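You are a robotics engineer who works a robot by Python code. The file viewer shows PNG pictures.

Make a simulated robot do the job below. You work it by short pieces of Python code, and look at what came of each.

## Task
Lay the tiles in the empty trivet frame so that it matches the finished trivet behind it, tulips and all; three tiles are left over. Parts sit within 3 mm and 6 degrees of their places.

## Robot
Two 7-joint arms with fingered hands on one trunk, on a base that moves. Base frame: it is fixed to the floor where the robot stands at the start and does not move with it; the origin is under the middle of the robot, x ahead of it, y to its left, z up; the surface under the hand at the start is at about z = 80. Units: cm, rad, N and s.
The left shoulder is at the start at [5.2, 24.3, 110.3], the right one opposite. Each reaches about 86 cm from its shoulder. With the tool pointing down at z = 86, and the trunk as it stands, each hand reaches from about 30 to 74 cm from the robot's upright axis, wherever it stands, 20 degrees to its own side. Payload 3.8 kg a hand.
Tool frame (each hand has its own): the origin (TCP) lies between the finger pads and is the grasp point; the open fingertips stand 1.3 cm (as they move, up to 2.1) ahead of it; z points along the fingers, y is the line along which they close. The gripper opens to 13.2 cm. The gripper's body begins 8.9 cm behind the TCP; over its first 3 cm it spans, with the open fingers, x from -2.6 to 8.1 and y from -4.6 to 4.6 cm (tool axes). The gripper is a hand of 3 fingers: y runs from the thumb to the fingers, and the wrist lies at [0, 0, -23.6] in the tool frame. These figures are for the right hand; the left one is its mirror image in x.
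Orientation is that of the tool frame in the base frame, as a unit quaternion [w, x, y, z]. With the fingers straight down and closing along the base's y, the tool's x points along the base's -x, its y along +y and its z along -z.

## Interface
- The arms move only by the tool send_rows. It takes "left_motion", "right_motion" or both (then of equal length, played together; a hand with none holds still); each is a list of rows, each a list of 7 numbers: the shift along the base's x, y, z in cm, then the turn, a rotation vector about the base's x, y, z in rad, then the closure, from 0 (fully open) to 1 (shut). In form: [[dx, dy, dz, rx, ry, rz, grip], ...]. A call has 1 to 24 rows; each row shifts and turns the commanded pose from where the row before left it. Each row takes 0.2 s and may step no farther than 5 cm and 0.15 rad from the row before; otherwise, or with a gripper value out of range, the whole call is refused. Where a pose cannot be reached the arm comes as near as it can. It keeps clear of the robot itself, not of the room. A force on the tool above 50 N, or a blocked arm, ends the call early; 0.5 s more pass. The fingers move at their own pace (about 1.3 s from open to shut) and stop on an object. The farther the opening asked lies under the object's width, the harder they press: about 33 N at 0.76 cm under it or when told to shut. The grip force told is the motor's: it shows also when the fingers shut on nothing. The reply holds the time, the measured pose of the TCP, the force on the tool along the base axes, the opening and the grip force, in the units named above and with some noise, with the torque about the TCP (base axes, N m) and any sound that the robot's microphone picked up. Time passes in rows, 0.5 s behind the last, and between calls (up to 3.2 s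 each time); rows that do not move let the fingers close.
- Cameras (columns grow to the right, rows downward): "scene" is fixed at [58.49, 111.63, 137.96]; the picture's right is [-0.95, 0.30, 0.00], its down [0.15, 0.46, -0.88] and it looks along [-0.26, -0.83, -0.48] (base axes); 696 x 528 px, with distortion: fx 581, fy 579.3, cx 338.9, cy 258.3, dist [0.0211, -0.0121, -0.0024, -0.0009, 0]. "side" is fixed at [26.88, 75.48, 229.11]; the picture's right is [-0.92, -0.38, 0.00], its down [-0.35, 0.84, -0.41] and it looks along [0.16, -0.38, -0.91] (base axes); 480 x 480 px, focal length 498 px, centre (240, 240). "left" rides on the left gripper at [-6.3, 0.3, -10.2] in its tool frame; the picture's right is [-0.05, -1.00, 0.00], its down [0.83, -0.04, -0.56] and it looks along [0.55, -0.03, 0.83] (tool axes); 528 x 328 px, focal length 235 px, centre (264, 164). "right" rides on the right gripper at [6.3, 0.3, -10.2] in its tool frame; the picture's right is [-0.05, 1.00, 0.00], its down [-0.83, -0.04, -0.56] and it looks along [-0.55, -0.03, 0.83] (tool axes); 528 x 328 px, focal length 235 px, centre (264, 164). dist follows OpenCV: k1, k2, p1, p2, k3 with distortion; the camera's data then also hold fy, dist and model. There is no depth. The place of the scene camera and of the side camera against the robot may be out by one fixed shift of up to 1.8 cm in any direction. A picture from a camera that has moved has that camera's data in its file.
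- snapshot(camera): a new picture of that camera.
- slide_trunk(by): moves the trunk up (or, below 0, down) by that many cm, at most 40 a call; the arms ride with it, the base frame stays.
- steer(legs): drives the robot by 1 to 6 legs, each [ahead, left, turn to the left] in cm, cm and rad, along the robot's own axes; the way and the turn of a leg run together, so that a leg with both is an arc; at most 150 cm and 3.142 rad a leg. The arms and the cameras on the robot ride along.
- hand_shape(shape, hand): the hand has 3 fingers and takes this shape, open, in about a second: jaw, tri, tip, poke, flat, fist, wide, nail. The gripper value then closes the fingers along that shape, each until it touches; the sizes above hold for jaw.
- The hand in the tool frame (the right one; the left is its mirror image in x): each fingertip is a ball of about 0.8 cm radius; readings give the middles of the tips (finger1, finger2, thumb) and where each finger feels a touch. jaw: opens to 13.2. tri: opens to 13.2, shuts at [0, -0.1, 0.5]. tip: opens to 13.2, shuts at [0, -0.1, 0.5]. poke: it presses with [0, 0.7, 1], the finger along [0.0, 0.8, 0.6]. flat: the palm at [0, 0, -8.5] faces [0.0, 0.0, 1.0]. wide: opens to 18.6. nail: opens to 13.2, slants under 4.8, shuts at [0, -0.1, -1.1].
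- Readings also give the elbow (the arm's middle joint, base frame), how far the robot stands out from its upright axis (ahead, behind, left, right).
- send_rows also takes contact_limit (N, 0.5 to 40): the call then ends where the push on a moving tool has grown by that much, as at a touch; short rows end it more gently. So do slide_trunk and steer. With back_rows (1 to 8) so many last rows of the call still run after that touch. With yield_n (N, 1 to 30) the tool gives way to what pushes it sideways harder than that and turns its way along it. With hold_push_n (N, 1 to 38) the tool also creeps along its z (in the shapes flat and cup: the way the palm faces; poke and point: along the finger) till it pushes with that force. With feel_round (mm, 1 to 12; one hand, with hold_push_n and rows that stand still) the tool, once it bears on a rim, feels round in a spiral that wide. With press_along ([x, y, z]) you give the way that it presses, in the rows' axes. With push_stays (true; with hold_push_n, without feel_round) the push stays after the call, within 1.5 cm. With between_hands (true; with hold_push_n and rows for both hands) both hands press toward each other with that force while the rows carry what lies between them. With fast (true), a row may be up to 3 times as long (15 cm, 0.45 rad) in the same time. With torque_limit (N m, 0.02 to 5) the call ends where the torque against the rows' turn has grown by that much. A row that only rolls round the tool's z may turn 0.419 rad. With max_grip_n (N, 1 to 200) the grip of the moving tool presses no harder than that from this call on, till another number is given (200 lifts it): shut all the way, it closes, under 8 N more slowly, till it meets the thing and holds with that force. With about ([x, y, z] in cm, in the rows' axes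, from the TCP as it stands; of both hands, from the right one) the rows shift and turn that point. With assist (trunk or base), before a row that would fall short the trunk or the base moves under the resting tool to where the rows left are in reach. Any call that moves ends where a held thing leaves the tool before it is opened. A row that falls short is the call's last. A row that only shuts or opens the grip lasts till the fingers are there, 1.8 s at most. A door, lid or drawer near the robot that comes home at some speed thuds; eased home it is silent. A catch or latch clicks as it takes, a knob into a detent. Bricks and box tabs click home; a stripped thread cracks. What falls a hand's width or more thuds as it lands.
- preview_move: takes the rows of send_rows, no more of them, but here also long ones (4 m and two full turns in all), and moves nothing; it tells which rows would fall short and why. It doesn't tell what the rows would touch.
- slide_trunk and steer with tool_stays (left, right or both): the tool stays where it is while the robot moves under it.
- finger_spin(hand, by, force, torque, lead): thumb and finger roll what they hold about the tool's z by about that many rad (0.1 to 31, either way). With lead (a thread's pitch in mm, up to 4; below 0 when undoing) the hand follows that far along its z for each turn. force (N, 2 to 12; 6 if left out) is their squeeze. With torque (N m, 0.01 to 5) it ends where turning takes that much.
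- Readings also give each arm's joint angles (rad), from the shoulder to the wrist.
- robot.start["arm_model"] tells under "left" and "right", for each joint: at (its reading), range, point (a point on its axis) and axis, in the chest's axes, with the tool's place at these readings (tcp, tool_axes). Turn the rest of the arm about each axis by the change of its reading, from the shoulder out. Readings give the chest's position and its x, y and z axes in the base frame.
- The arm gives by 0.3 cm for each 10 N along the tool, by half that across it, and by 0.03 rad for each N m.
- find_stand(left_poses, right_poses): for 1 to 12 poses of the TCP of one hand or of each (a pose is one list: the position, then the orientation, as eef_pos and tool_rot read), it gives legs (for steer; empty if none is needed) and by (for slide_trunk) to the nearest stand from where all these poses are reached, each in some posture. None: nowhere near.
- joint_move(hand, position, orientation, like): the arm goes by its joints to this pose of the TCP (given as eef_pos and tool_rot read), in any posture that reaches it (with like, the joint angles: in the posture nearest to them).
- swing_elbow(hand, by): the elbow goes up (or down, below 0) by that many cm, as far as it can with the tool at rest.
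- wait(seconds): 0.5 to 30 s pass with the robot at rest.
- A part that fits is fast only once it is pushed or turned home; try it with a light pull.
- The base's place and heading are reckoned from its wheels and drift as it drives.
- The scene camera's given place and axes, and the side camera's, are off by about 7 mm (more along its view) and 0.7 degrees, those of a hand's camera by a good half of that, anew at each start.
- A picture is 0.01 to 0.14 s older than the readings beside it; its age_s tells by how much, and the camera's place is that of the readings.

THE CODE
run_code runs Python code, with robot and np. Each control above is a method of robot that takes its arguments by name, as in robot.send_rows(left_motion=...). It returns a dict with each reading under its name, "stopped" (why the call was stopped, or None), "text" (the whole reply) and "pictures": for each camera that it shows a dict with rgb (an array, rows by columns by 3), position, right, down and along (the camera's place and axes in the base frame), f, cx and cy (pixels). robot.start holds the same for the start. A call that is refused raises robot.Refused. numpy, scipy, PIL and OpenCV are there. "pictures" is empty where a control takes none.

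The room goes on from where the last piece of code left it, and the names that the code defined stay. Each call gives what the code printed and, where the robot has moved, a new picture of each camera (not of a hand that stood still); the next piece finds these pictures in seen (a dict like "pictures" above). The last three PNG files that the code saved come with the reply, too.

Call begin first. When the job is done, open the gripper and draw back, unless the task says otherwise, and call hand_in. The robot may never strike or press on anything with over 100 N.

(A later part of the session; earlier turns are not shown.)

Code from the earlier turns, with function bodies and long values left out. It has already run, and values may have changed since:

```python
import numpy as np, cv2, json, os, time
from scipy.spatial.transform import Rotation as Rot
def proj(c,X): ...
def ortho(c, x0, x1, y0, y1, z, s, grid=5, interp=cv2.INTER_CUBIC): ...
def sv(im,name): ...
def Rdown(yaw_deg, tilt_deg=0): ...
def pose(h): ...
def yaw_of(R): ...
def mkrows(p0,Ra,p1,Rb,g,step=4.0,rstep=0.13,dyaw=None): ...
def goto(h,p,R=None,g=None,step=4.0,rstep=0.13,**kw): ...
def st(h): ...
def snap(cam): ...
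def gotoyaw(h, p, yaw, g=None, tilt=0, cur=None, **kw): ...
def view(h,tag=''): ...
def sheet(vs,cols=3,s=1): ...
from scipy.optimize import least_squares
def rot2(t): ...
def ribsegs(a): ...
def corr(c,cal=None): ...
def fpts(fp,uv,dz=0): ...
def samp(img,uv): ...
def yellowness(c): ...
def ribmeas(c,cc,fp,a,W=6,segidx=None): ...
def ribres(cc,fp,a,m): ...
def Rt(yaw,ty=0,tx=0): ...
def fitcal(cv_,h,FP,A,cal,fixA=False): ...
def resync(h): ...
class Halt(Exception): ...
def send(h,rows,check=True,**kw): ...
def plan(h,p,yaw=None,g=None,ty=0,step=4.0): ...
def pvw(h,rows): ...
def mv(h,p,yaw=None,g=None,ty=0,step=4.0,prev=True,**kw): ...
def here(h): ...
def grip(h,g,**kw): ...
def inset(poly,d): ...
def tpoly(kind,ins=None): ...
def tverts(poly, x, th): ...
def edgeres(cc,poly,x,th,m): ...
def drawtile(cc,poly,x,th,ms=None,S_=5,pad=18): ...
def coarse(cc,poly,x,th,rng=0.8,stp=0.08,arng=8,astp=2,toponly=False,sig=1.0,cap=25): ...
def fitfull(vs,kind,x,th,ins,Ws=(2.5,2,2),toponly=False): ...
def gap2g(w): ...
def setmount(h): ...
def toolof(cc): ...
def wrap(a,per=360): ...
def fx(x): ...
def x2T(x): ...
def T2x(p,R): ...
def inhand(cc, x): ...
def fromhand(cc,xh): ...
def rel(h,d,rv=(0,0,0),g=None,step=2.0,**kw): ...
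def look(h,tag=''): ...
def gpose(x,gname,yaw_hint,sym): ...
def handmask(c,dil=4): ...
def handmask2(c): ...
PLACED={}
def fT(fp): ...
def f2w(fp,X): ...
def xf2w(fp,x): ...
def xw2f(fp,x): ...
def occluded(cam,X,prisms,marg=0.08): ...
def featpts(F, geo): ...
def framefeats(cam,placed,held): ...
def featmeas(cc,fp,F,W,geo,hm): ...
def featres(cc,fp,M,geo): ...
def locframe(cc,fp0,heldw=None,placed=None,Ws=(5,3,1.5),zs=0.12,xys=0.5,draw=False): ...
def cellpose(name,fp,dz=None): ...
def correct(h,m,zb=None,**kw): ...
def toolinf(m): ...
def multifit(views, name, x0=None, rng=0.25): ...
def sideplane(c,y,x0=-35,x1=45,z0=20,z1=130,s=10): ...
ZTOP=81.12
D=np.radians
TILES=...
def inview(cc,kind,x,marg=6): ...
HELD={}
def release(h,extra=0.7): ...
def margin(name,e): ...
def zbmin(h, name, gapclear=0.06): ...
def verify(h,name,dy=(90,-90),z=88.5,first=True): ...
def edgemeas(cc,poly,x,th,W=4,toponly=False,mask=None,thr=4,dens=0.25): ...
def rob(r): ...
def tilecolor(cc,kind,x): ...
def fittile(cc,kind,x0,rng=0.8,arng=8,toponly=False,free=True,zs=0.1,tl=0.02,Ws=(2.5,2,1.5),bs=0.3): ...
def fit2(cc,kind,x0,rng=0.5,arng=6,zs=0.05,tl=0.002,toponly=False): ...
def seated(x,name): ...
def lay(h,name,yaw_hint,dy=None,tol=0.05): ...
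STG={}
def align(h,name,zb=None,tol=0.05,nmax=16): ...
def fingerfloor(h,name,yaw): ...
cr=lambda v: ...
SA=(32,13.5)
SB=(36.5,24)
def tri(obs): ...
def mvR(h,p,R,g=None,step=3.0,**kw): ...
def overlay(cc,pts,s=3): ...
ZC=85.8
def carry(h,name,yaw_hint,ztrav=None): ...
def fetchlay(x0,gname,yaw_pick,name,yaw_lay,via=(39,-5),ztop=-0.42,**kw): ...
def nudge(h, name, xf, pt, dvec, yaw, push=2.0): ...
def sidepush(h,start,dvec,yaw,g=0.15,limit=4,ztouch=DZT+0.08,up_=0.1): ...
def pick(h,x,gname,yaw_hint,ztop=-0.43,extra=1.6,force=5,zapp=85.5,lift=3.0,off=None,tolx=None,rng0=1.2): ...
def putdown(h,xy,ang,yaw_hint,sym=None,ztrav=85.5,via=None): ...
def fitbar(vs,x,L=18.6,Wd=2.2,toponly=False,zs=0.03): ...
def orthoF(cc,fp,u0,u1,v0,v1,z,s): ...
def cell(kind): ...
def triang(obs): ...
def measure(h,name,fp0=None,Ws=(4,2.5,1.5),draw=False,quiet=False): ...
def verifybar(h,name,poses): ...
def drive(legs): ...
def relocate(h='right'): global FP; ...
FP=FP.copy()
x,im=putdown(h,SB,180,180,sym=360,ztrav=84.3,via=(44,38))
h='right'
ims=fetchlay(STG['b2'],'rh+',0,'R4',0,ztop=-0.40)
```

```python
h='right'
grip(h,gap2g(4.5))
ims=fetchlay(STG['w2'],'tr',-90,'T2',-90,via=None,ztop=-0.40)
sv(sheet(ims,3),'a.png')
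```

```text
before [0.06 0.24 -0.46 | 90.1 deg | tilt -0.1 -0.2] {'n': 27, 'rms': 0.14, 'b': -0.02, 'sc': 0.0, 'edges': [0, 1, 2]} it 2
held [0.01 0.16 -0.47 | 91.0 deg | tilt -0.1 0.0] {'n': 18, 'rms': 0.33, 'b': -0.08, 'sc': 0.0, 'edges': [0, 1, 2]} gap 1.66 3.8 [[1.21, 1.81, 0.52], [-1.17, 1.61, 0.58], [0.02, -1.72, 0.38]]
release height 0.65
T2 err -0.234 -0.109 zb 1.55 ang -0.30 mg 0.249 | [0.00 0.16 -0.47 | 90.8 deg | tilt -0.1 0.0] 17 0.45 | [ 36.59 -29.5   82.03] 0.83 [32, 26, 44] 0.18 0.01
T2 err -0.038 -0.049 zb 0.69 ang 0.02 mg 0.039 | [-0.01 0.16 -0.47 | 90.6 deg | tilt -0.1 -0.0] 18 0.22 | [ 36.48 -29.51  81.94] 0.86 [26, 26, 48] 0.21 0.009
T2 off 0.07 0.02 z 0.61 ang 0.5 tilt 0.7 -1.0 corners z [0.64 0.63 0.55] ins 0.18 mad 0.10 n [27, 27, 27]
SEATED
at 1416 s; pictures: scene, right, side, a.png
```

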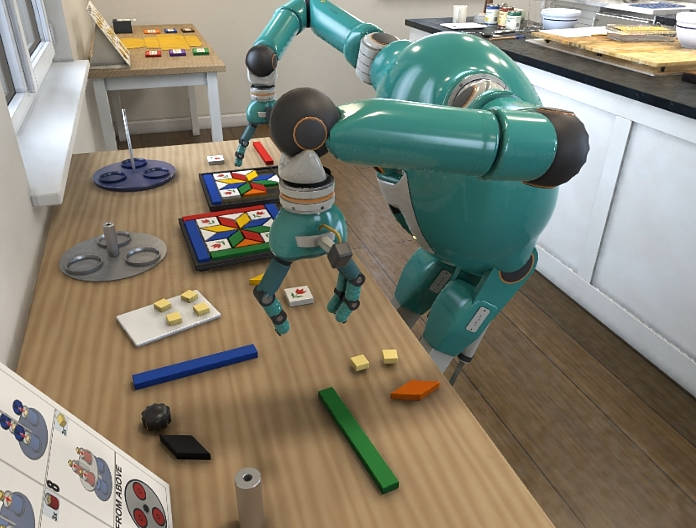

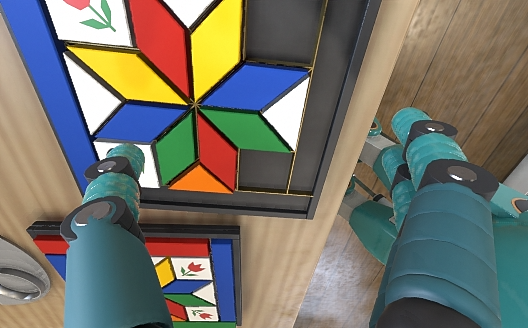

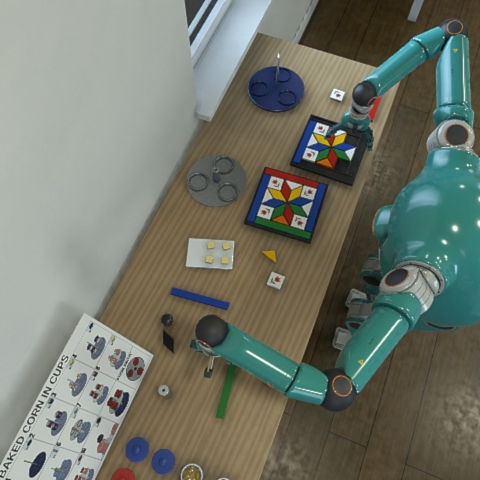

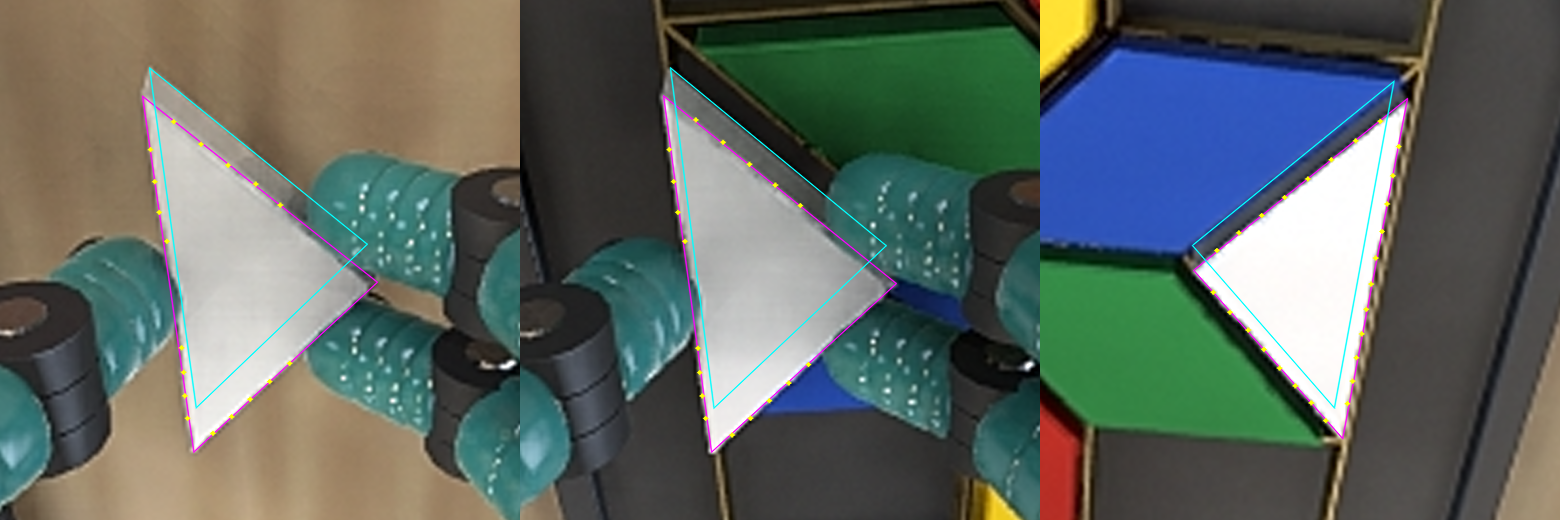

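```python
h='right'
mv(h,[36,-36,90],20,g=gap2g(6))
ims=fetchlay(STG['s4'],'sq',0,'S1',0,via=None,ztop=-0.40)
sv(sheet(ims,3),'a.png')
```

```text
before [0.07 0.07 -0.44 | 90.3 deg | tilt 0.1 -0.1] {'n': 32, 'rms': 0.33, 'b': 0.21, 'sc': 0.0, 'edges': [0, 1, 2, 3]} it 2
held [0.10 0.03 -0.44 | 91.0 deg | tilt -0.3 -0.8] {'n': 22, 'rms': 0.27, 'b': -0.02, 'sc': 0.0, 'edges': [0, 1, 2, 3]} gap 4.07 5.0 [[1.22, 2.96, 0.44], [-1.19, 2.88, 0.43], [-0.02, -2.89, 0.46]]
release height 0.56
S1 err -0.023 -0.146 zb 1.54 ang -0.15 mg 0.152 | [0.09 0.01 -0.44 | 90.7 deg | tilt -0.3 -0.8] 21 0.51 | [ 36.45 -29.52  81.98] 0.87 [20, 23, 72] 0.19 0.007
S1 err -0.008 0.003 zb 0.54 ang -0.41 mg 0.024 | [0.07 0.02 -0.44 | 90.4 deg | tilt -0.3 -0.9] 20 0.17 | [ 36.32 -29.52  82.01] 0.87 [21, 21, 74] 0.17 0.007
S1 off -0.00 -0.02 z 0.61 ang 1.5 tilt 0.2 -0.4 corners z [0.61 0.59 0.62 0.64] ins 0.18 mad 0.14 n [32, 32, 32]
SEATED
at 1450 s; pictures: scene, right, side, a.png
```

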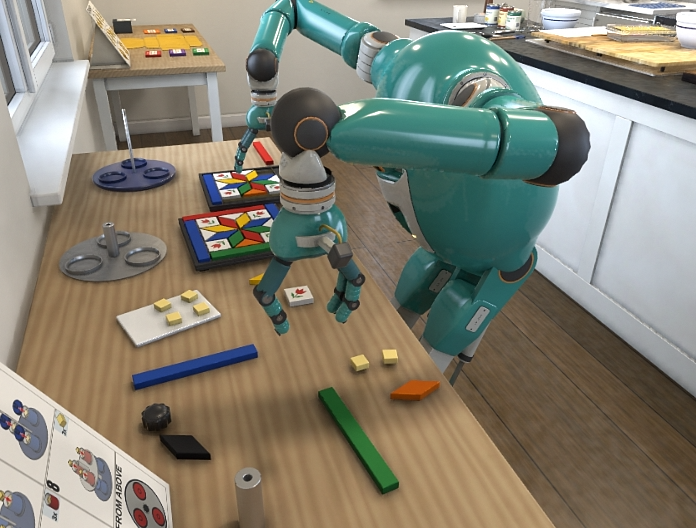

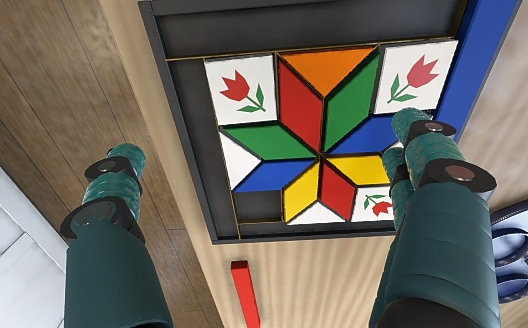

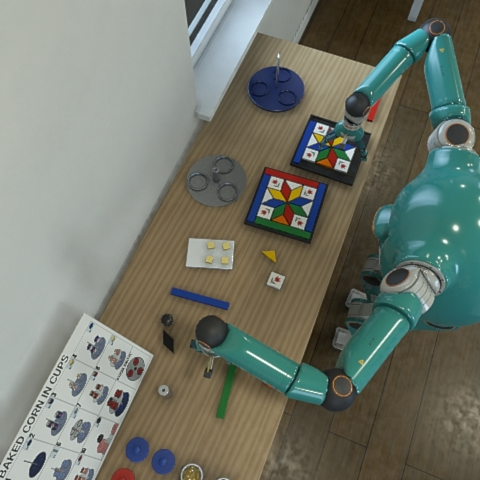

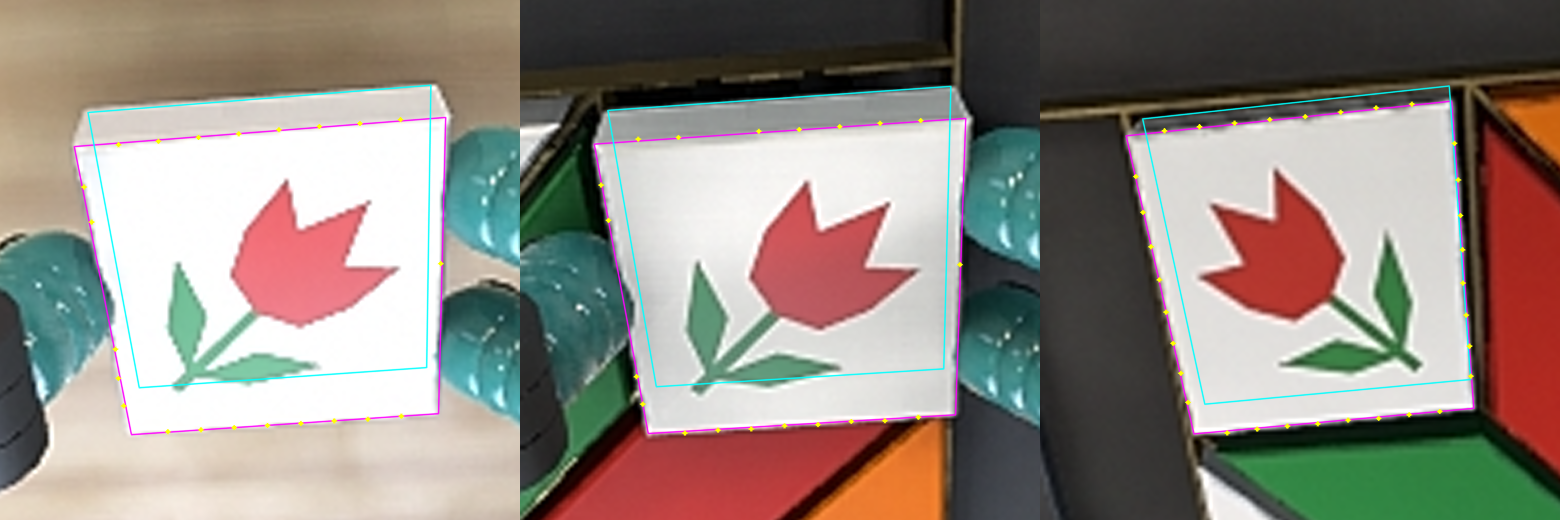

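```python
h='right'
mv(h,[36,-22,91],-30,g=gap2g(6))
ims=fetchlay(STG['s3'],'sq',0,'S2',0,ztop=-0.40)
sv(sheet(ims,3),'a.png')
```

```text
before [-0.01 -0.05 -0.46 | 179.8 deg | tilt 0.1 0.0] {'n': 32, 'rms': 0.27, 'b': 0.26, 'sc': 0.0, 'edges': [0, 1, 2, 3]} it 3
held [-0.01 -0.01 -0.46 | -179.8 deg | tilt -0.1 -1.2] {'n': 22, 'rms': 0.28, 'b': 0.04, 'sc': 0.0, 'edges': [0, 1, 2, 3]} gap 4.09 4.7 [[1.22, 2.94, 0.49], [-1.16, 2.83, 0.5], [-0.02, -2.92, 0.36]]
Traceback (most recent call last):
  File "code97", line 3, in <module>
    ims=fetchlay(STG['s3'],'sq',0,'S2',0,ztop=-0.40)
  File "code60", line 11, in fetchlay
    if via is not None: mv(h,[*via,ZC],(YAW[h]*2+yaw_lay)/3,step=2)
                        ~~^^^^^^^^^^^^^^^^^^^^^^^^^^^^^^^^^^^^^^^^^
  File "code12", line 46, in mv
    return send(h,rows,**kw)
  File "code12", line 18, in send
    if check: raise Halt(str(r['stopped'])+str(bad))
              ^^^^^^^^^^^^^^^^^^^^^^^^^^^^^^^^^^^^^^
Halt: stopped in row 7 (right hand): the held thing left the tool; the commanded pose is now the measured one[]
at 1470 s; pictures: scene, right, side
```

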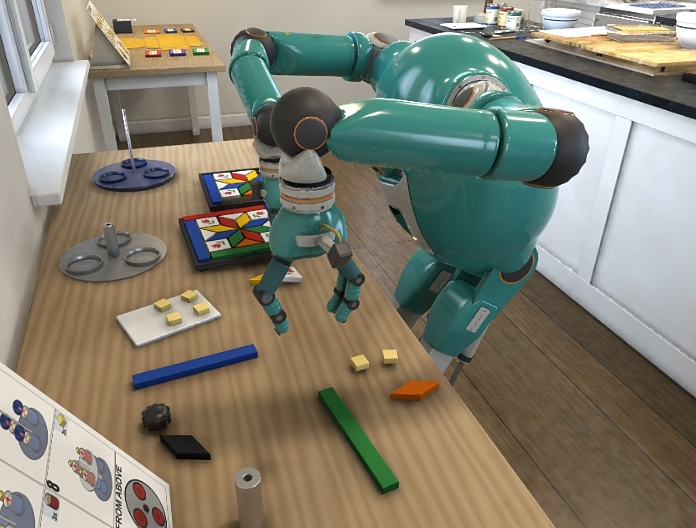

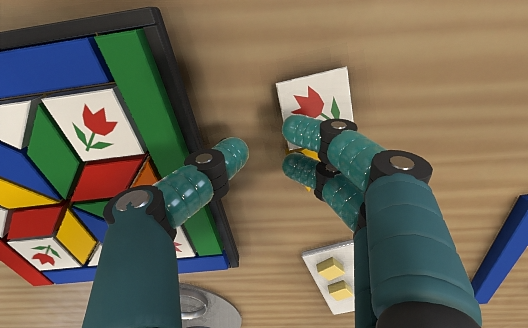

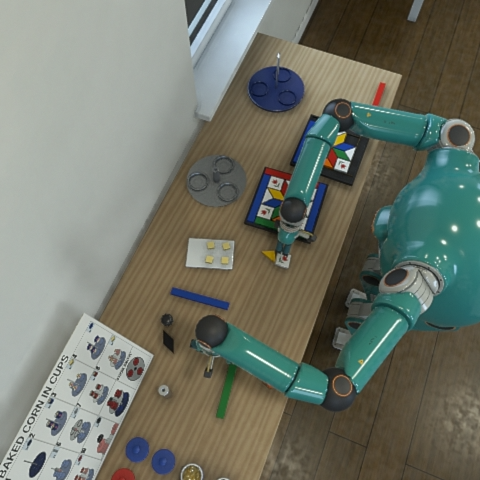

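```python
h='right'
HELD.pop('right',None); st(h)
grip(h,0.2); mv(h,[37,16,89],0)
cc=look(h)
sv(ortho(cc,30,48,6,26,ZTOP,40,grid=2),'a.png')
x,info,im=fit2(cc,'tr',TILES['yt'][1],rng=1.2,arng=12,zs=0.08); print(fx(x),info,fx(np.r_[TILES['yt'][1],0,0]))
```

```text
right pos [37.33 13.36 85.86] yaw -0.0 z [ 0.    -0.002 -1.   ] gap 2.25 gf 0.0 F [0.0, 1.7, 0.0] q [2.135, 0.328, -1.569, 1.513, 1.749, -1.311, 0.035] elb [35.4, -15.58, 116.78] base [-3.76, 0.91, 0.006]
[41.05 16.43 81.13 | -108.6 deg | tilt -0.0 -0.0] {'n': 22, 'rms': 0.29, 'b': 0.22, 'sc': 0.0, 'edges': [0, 1, 2]} [41.13 15.77 81.12 | -107.8 deg | tilt 0.0 0.0]
at 1473 s; pictures: scene, right, side, a.png
```

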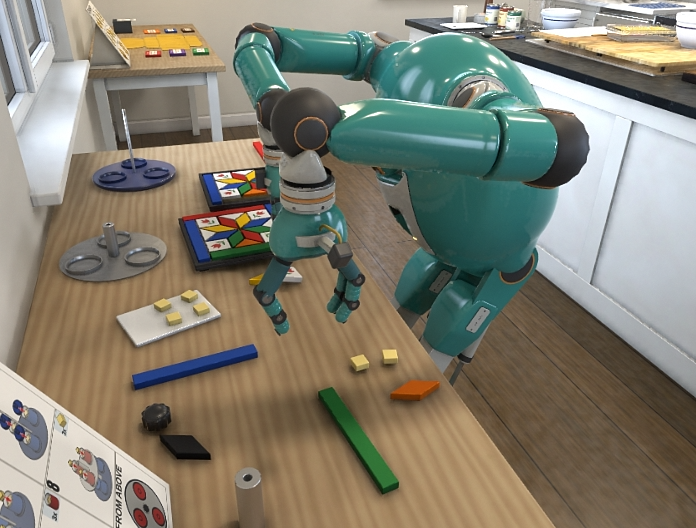

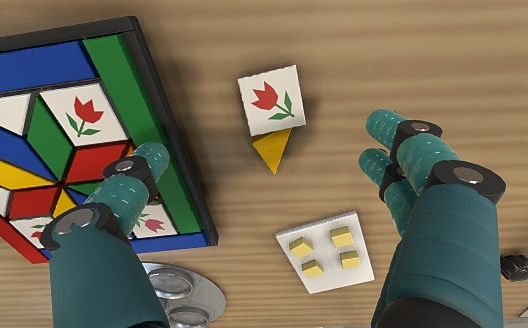

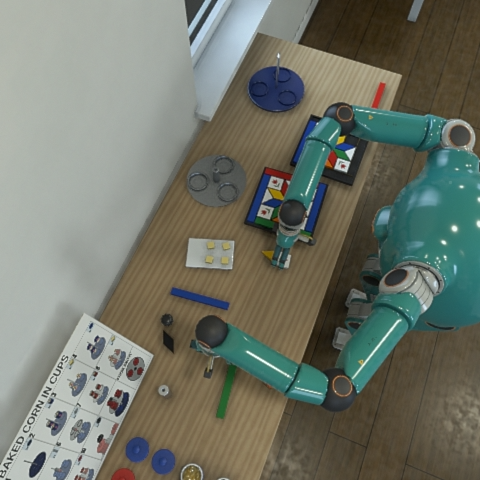

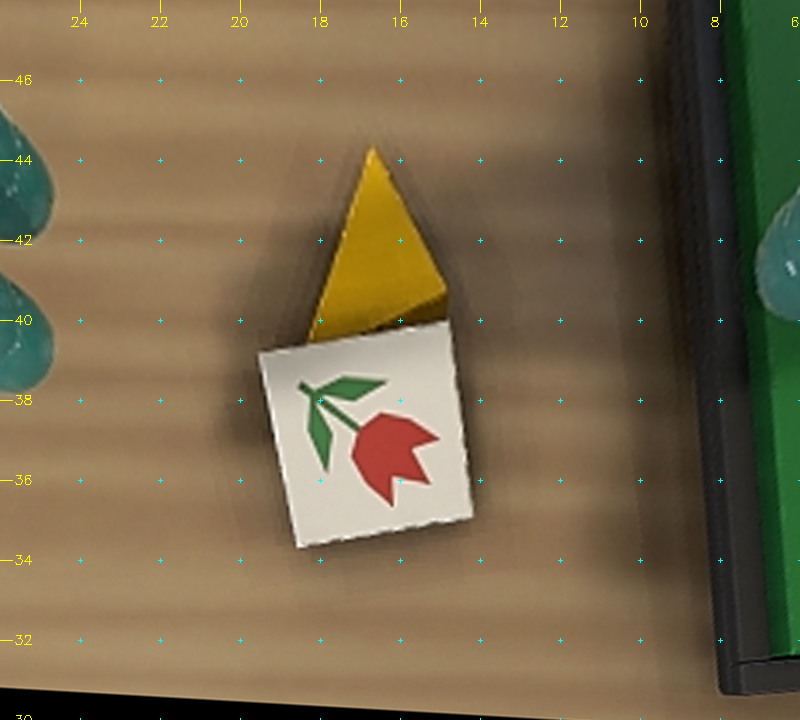

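```python
cs=[(39.2,19.55),(40.0,14.8),(35.1,14.2),(34.3,18.55)]
uv=[proj(cc,np.array([a,b,ZTOP])) for a,b in cs]
def f(p):
    R=Rot.from_euler('zyx',[p[3],p[4],p[5]]); w=2.17
    P=R.apply(np.array([[w,w,0],[w,-w,0],[-w,-w,0],[-w,w,0]]))+p[:3]
    return np.concatenate([proj(cc,P[i])-uv[i] for i in range(4)])
s=least_squares(f,[36.7,16.8,81.7,D(-9),D(-17),0]); print(np.round(s.x[:3],2),np.degrees(s.x[3:]),np.round(s.fun,1))
```

```text
[36.6  16.7  82.35] [ 12.16854436 -18.91266658   8.58549489] [ 0.1  0.  -0.1 -0.2 -0.1  0.1  0.   0. ]
at 1473 s; pictures: none, as the robot has not moved
```

```python
h='right'
mv(h,[36.6,16.7,85],10,g=gap2g(6.2)); r=mv(h,[36.6,16.7,82.05],10,step=0.7,contact_limit=2.5)
c1=look(h)
grip(h,1.0,max_grip_n=3); r=send(h,[[0,0,0,0,0,0,1.0]]*2); print(r['right_finger_gap'],r['right_ft_force'])
c2=look(h)
r=send(h,[[-0.4,0,0.02,0,0,0,1.0]]*10,check=False,contact_limit=5); print(r['stopped'],r['right_ft_force'])
c3=look(h)
grip(h,gap2g(6.0)); rel(h,[0,0,4.5],step=1.5)
c4=look(h)
x,info,im=fit2(c4,'sq',[32.6,16.7,ZTOP,D(190)],rng=1.2,arng=10,zs=0.08); print(fx(x),info); STG['s3']=np.r_[x[:2],ZTOP,x[3]]
x,info,im2=fit2(c4,'tr',[41.05,16.43,ZTOP,D(-108.6)],rng=1.2,arng=12,zs=0.08); print(fx(x),info)
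sv(sheet([c1['rgb'],c2['rgb'],c3['rgb'],c4['rgb']],2),'a.png')
```

```text
4.11 [0.0, 0.4, -0.7]
None [-0.4, -0.3, -0.7]
[33.07 17.08 81.16 | 191.2 deg | tilt 0.0 -0.0] {'n': 32, 'rms': 0.13, 'b': 0.34, 'sc': 0.0, 'edges': [0, 1, 2, 3]}
[41.27 16.55 81.13 | -108.3 deg | tilt 0.0 0.0] {'n': 27, 'rms': 0.1, 'b': 0.11, 'sc': 0.0, 'edges': [0, 1, 2]}
at 1485 s; pictures: scene, right, side, a.png
```

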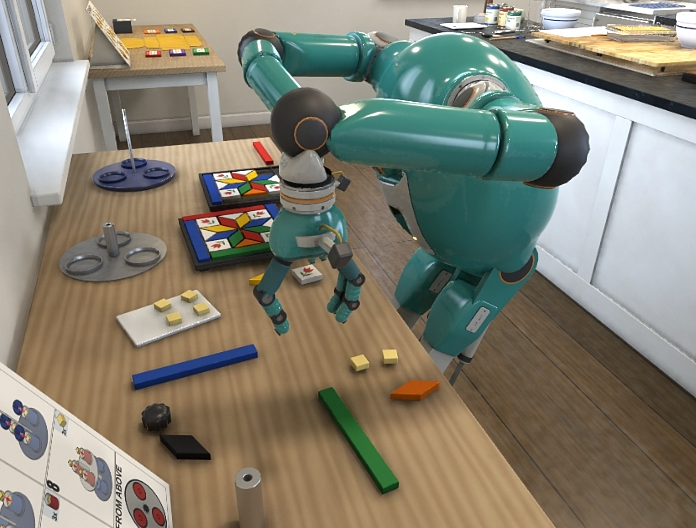

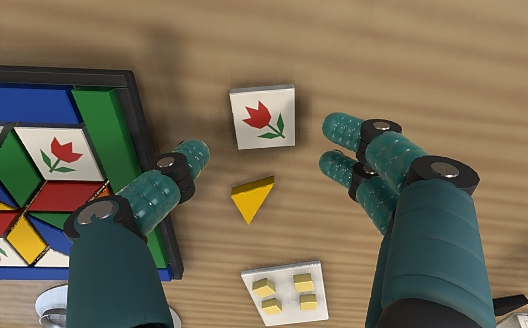

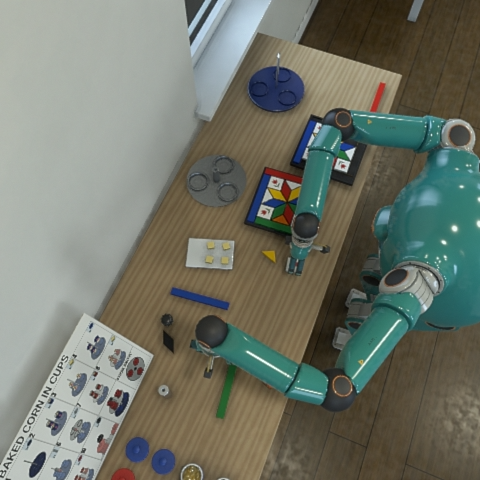

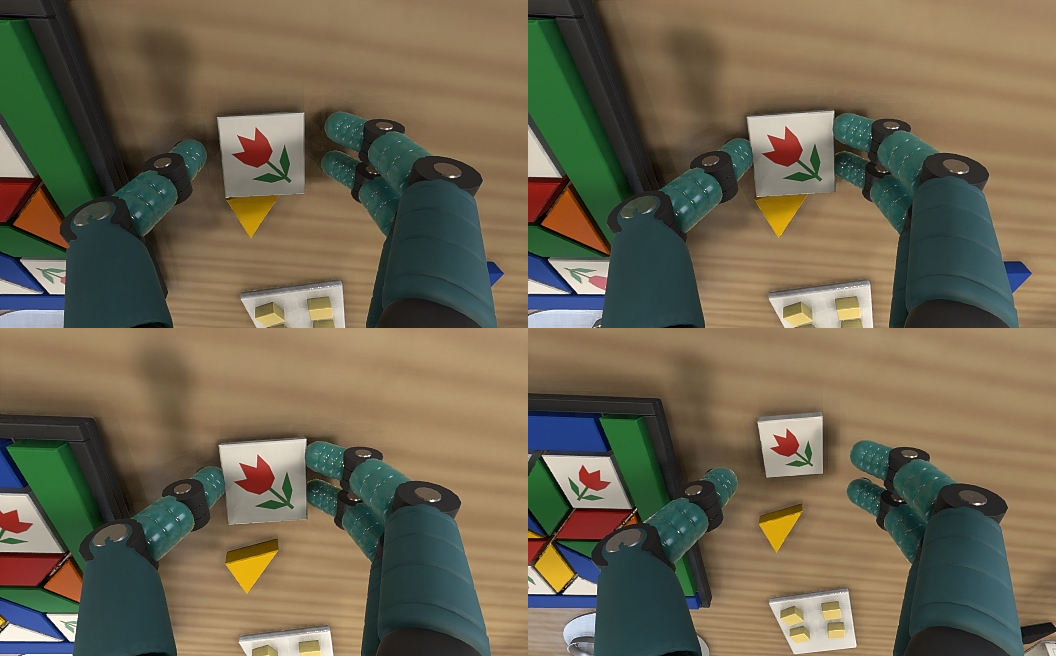

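```python
h='right'
x0=STG['s3']
i1=pick(h,x0,'sq',11,ztop=-0.29,extra=1.4)
if HELD[h]['xh'][2]<-0.38: raise Halt('grip too shallow')
mv(h,np.r_[here(h)[:2],85.3],step=1); mv(h,[37,-5,85.3],5,step=2)
x,i2=lay(h,'S2',0)
sv(sheet(i1[1:]+i2,3),'a.png')
```

```text
before [0.05 0.08 -0.32 | -180.0 deg | tilt -0.3 0.0] {'n': 32, 'rms': 0.33, 'b': 0.05, 'sc': 0.0, 'edges': [0, 1, 2, 3]} it 1
held [0.05 -0.02 -0.32 | 179.8 deg | tilt -0.5 -1.3] {'n': 24, 'rms': 0.34, 'b': 0.01, 'sc': 0.0, 'edges': [0, 1, 2, 3]} gap 4.09 4.8 [[1.18, 2.77, 0.47], [-1.21, 2.81, 0.44], [0.0, -2.91, 0.38]]
release height 0.8
S2 err -0.097 -0.346 zb 1.60 ang 0.11 mg 0.350 | [0.07 -0.05 -0.32 | 179.8 deg | tilt -0.5 -1.3] 21 0.21 | [ 36.53 -29.39  81.75] 0.74 [14, 26, 45] 0.32 0.013
S2 err 0.116 0.109 zb 0.83 ang 0.08 mg 0.119 | [0.07 -0.04 -0.32 | 179.9 deg | tilt -0.5 -1.3] 21 0.19 | [ 36.49 -29.58  82.03] 0.97 [14, 25, 64] 0.15 0.007
S2 err 0.090 0.044 zb 0.68 ang 0.12 mg 0.094 | [0.08 -0.04 -0.32 | 179.9 deg | tilt -0.5 -1.3] 21 0.18 | [ 36.5  -29.51  82.02] 0.85 [16, 25, 64] 0.15 0.007
S2 err 0.026 0.043 zb 0.78 ang -0.42 mg 0.059 | [0.07 -0.04 -0.32 | 179.9 deg | tilt -0.5 -1.3] 21 0.17 | [ 36.51 -29.57  82.1 ] 0.89 [19, 27, 64] 0.15 0.007
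S2 err -0.124 -0.015 zb 0.77 ang -0.44 mg 0.141 | [0.07 -0.04 -0.32 | 179.8 deg | tilt -0.5 -1.3] 21 0.2 | [ 36.41 -29.63  81.87] 0.88 [18, 26, 61] 0.17 0.007
S2 err -0.006 -0.002 zb 0.70 ang 0.11 mg 0.010 | [0.07 -0.04 -0.32 | 179.9 deg | tilt -0.5 -1.3] 21 0.17 | [ 36.37 -29.48  82.02] 0.87 [17, 26, 62] 0.21 0.008
S2 off -0.02 -0.02 z 0.63 ang -1.3 tilt -0.2 -0.2 corners z [0.63 0.65 0.64 0.62] ins 0.18 mad 0.19 n [32, 32, 32]
SEATED
at 1521 s; pictures: scene, right, side, a.png
```

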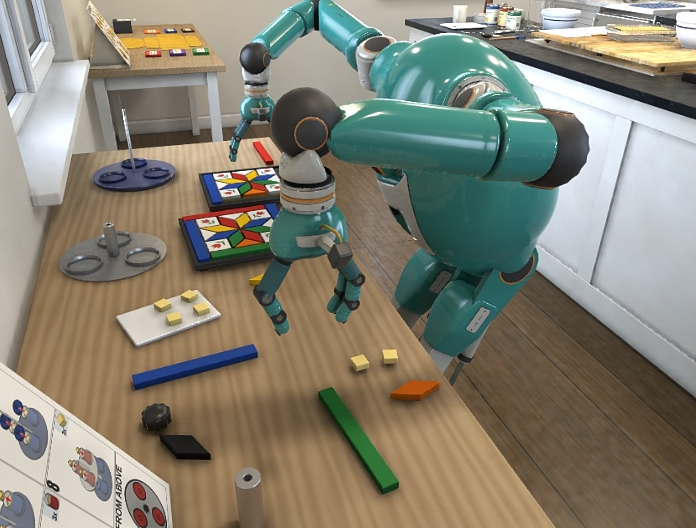

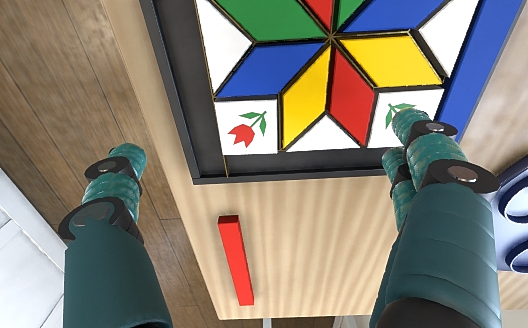

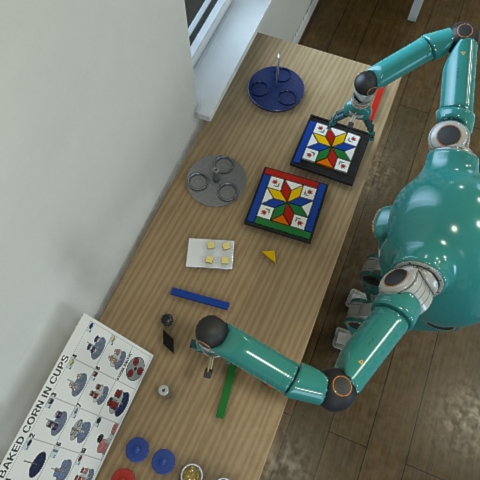

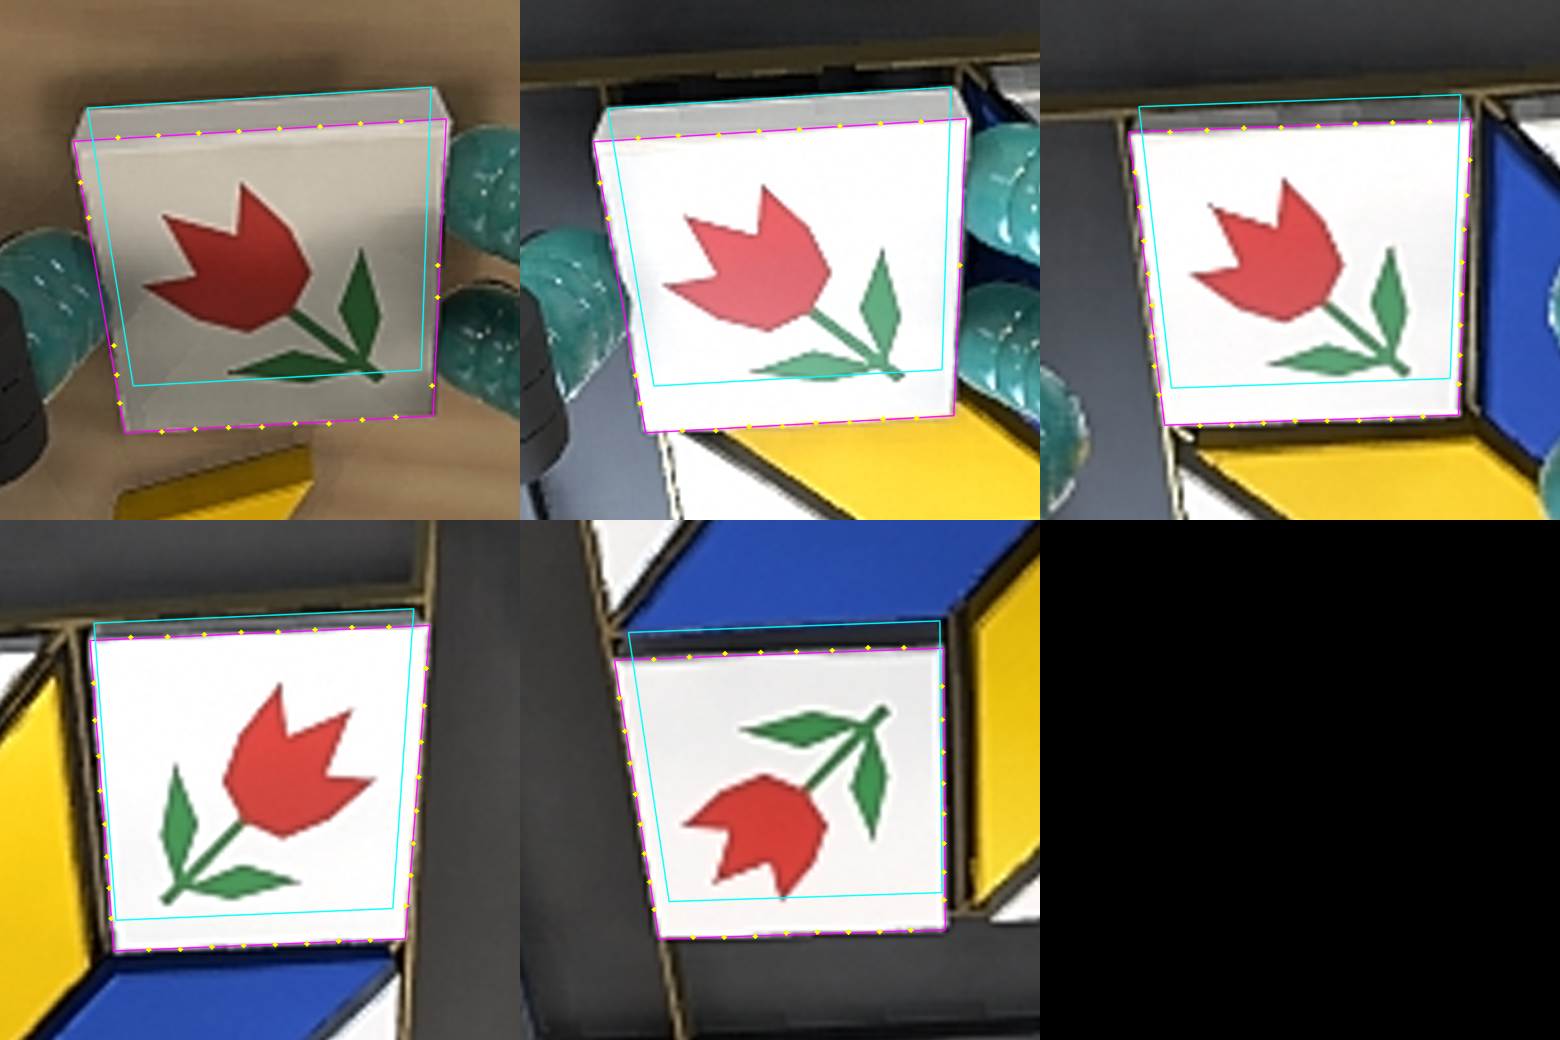

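```python
h='right'
mv(h,[30,-50,90],-88,g=gap2g(4.5)); mv(h,[28,-56.5,89],-88)
for yaw in (1,-179): print(yaw,pvw(h,plan(h,[37.85,-39.1,84],yaw,None,0,4)[0])[:200])
ims=pick(h,TILES['rb'][1],'bar',-88,ztop=-0.24,extra=1.2,force=6,lift=1.5)
for yaw in (1,-179): print(yaw,fingerfloor(h,'B3',yaw))
sv(sheet(ims,2),'a.png')
```

```text
1 every row is in reach
right fingertips at the last pose, as now bent (base frame): [[36.6, -36.1, 83.5], [39.0, -36.0, 83.5], [37.9, -42.3, 83.6]]
-179 every row is in reach
right fingertips at the last pose, as now bent (base frame): [[39.1, -42.1, 83.5], [36.7, -42.2, 83.5], [37.8, -35.9, 83.6]]
before [-0.12 -0.02 -0.27 | 0.2 deg | tilt 0.0 -0.1] {'n': 42, 'rms': 0.15, 'b': -0.11, 'sc': 0.0, 'edges': [0, 2, 3]} it 1
held [-0.23 0.01 -0.26 | -0.2 deg | tilt -0.0 0.2] {'n': 38, 'rms': 0.12, 'b': -0.0, 'sc': 0.0, 'edges': [0, 2, 3]} gap 1.68 6.1 [[1.2, 1.72, 0.47], [-1.24, 1.62, 0.63], [-0.02, -1.82, 0.39]]
1 0.6261203833653045
-179 0.5061203833653044
at 1532 s; pictures: scene, right, side, a.png
```

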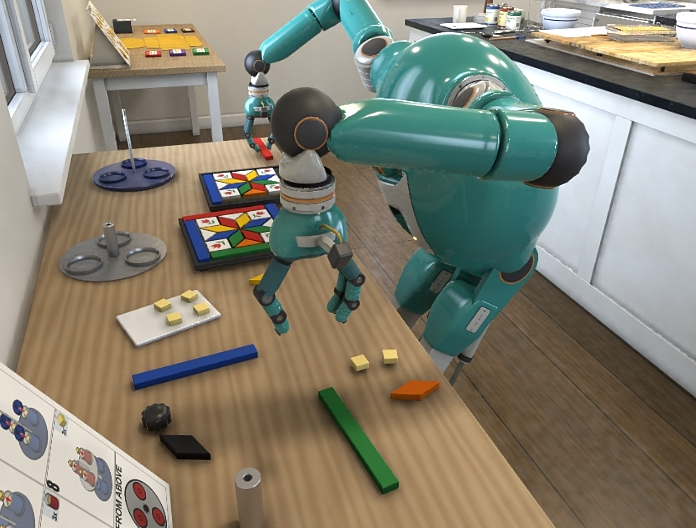

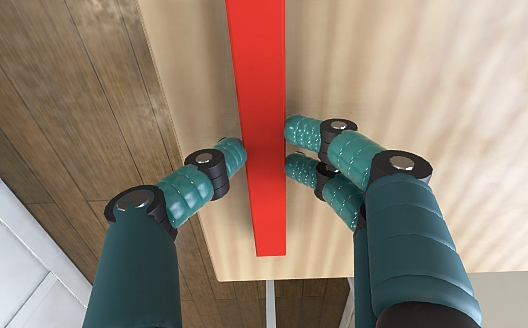

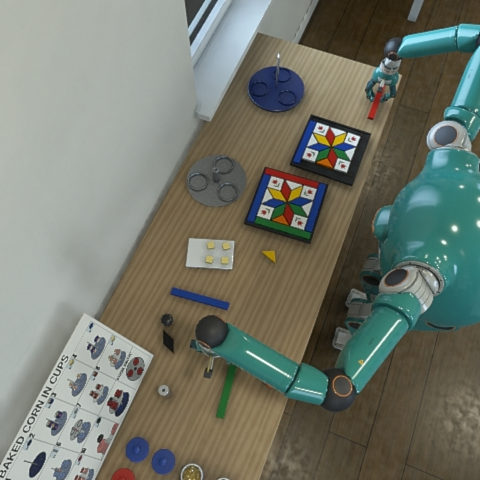

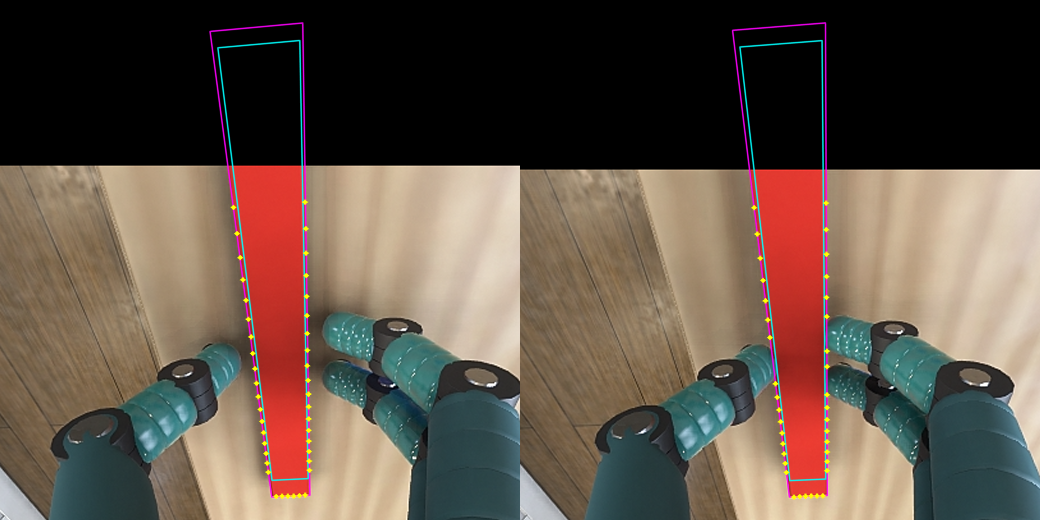

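```python
h='right'
mv(h,np.r_[here(h)[:2],85.0],step=1)
ZC0=ZC; ZC=85.2
mv(h,[34,-48,85.2],-135,step=2)
carry(h,'B3',-179); ZC=ZC0
m=align(h,'B3',zb=0.66)
st(h)
sv(cv2.resize(m['cc']['rgb'],None,fx=3,fy=3,interpolation=cv2.INTER_CUBIC),'a.png')
```

```text
release height 0.66
B3 err -0.235 0.019 zb 1.58 ang -0.21 mg 0.239 | [-0.24 0.02 -0.26 | -0.4 deg | tilt -0.1 -0.0] 36 0.63 | [ 36.47 -29.39  82.03] 1.0 [4, 23, 72] 0.18 0.009
B3 err 0.132 -0.010 zb 0.76 ang -0.10 mg 0.133 | [-0.08 0.03 -0.26 | -0.3 deg | tilt 0.0 0.7] 35 0.18 | [ 36.47 -29.49  82.09] 1.01 [7, 25, 74] 0.16 0.008
B3 err 0.109 0.005 zb 0.75 ang 0.33 mg 0.115 | [-0.07 0.03 -0.27 | -0.3 deg | tilt 0.2 0.3] 35 0.27 | [ 36.53 -29.46  82.05] 0.96 [5, 25, 75] 0.16 0.008
   touching 2.68
B3 err 0.050 -0.062 zb 0.77 ang 0.19 mg 0.092 | [-0.29 0.02 -0.26 | -0.5 deg | tilt -0.1 -0.1] 36 0.2 | [ 36.57 -29.43  81.96] 1.04 [4, 25, 75] 0.17 0.008
B3 err 0.084 0.026 zb 0.76 ang -0.17 mg 0.087 | [-0.13 0.04 -0.26 | -0.3 deg | tilt -0.1 0.5] 35 0.21 | [ 36.36 -29.48  82.  ] 1.01 [6, 24, 75] 0.18 0.008
B3 err -0.014 -0.072 zb 0.78 ang -0.19 mg 0.102 | [-0.19 0.03 -0.26 | -0.4 deg | tilt -0.1 0.3] 35 0.17 | [ 36.46 -29.42  81.94] 1.0 [5, 24, 73] 0.17 0.009
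B3 err -0.057 -0.057 zb 0.77 ang -0.13 mg 0.079 | [-0.15 0.03 -0.27 | -0.3 deg | tilt -0.1 0.4] 35 0.16 | [ 36.46 -29.41  81.94] 0.99 [4, 24, 73] 0.16 0.008
B3 err -0.039 -0.032 zb 0.82 ang -0.20 mg 0.064 | [-0.11 0.03 -0.26 | -0.4 deg | tilt -0.1 0.6] 36 0.25 | [ 36.46 -29.4   81.94] 1.0 [4, 24, 72] 0.19 0.009
B3 err -0.008 0.041 zb 0.86 ang -0.15 mg 0.066 | [-0.09 0.03 -0.27 | -0.3 deg | tilt -0.1 0.6] 36 0.18 | [ 36.54 -29.47  81.91] 1.04 [4, 24, 75] 0.15 0.008
right pos [ 37.8  -38.97  84.23] yaw -178.9 z [-0.002 -0.    -1.   ] gap 1.68 gf 5.8 F [0.4, 0.6, -1.3] q [1.525, 1.759, -1.388, 2.037, 1.656, -1.215, 2.192] elb [13.7, -53.25, 118.12] base [-3.76, 0.9, 0.006]
at 1549 s; pictures: scene, right, side, a.png
```

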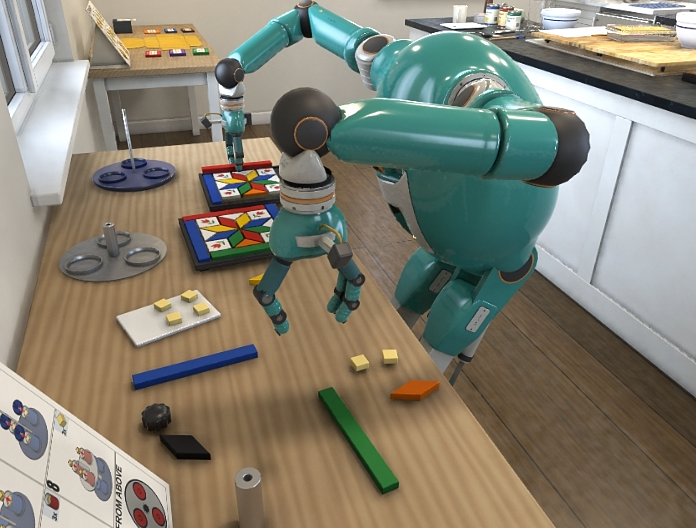

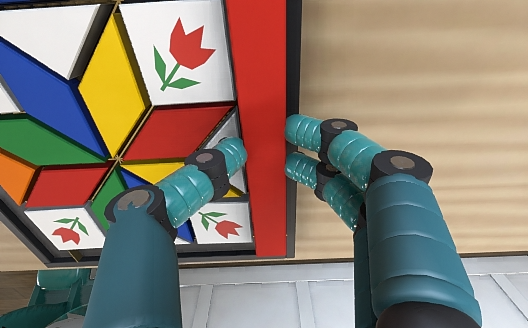

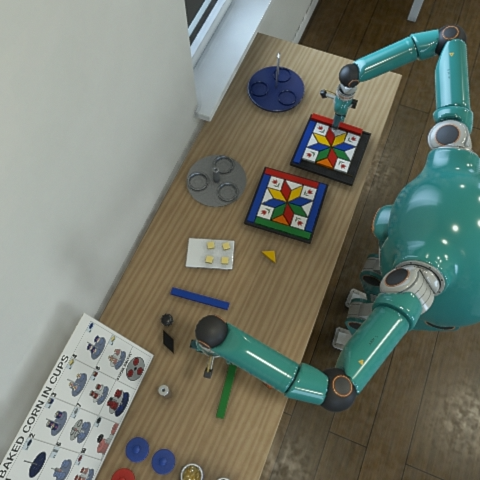

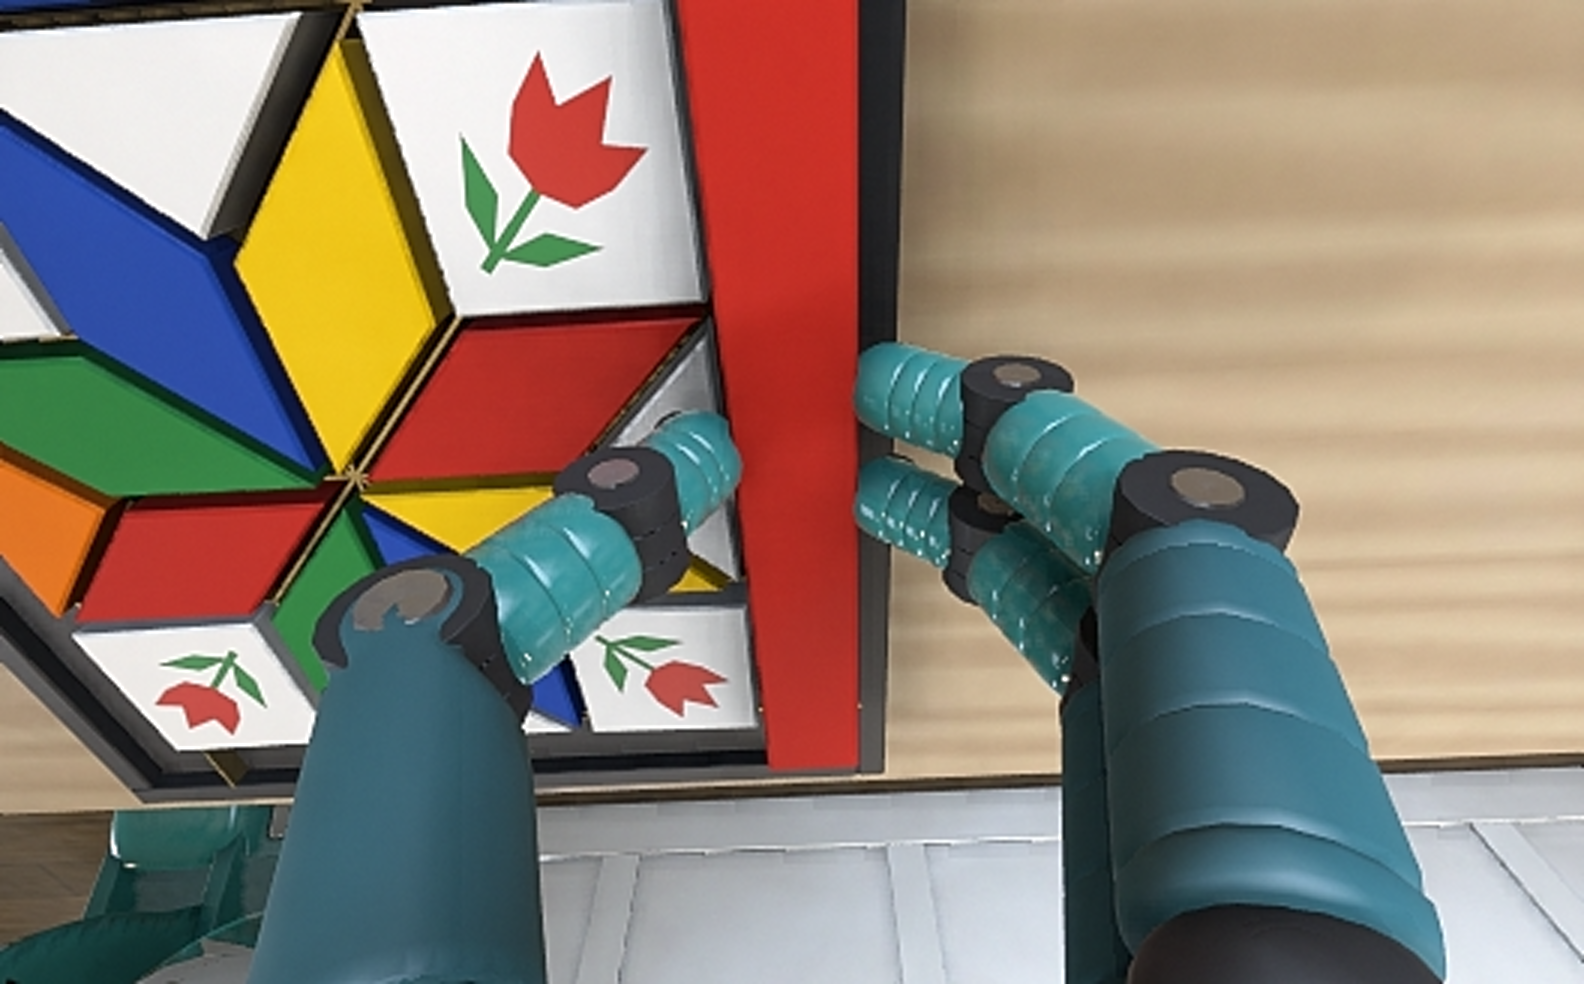

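```python
h='right'
release(h); rel(h,[0,0,3],step=1); HELD.pop(h)
x,ims=verifybar(h,'B3',[([38,-38,92],-179),([38,-38,90],-90),([38,-36,92],0),([38,-40,90],90)])
ok=seated(x,'B3'); print(ok)
if ok: PLACED['B3']=x
sv(sheet(ims,2),'a.png')
```

```text
[ 36.44 -29.44  82.05] 1.03 {'n': [15, 42, 112], 'mad': 0.17, 'sd': [0.006, 0.006, 0.011]}
[ 36.4  -29.48  81.94] 0.86 {'n': [11, 36, 57], 'mad': 0.11, 'sd': [0.011, 0.005, 0.014]}
[ 36.39 -29.4   81.95] 0.79 {'n': [24, 42, 104], 'mad': 0.14, 'sd': [0.006, 0.006, 0.01]}
[ 36.39 -29.36  81.91] 0.94 {'n': [9, 35, 139], 'mad': 0.1, 'sd': [0.007, 0.016, 0.011]}
B3 off -0.03 -0.01 z 0.58 ang 0.2 tilt 0.2 0.0 corners z [0.58 0.58 0.58 0.57] ins 0.18 mad 0.13 n [42, 52, 43, 52]
True
at 1563 s; pictures: scene, right, side, a.png
```

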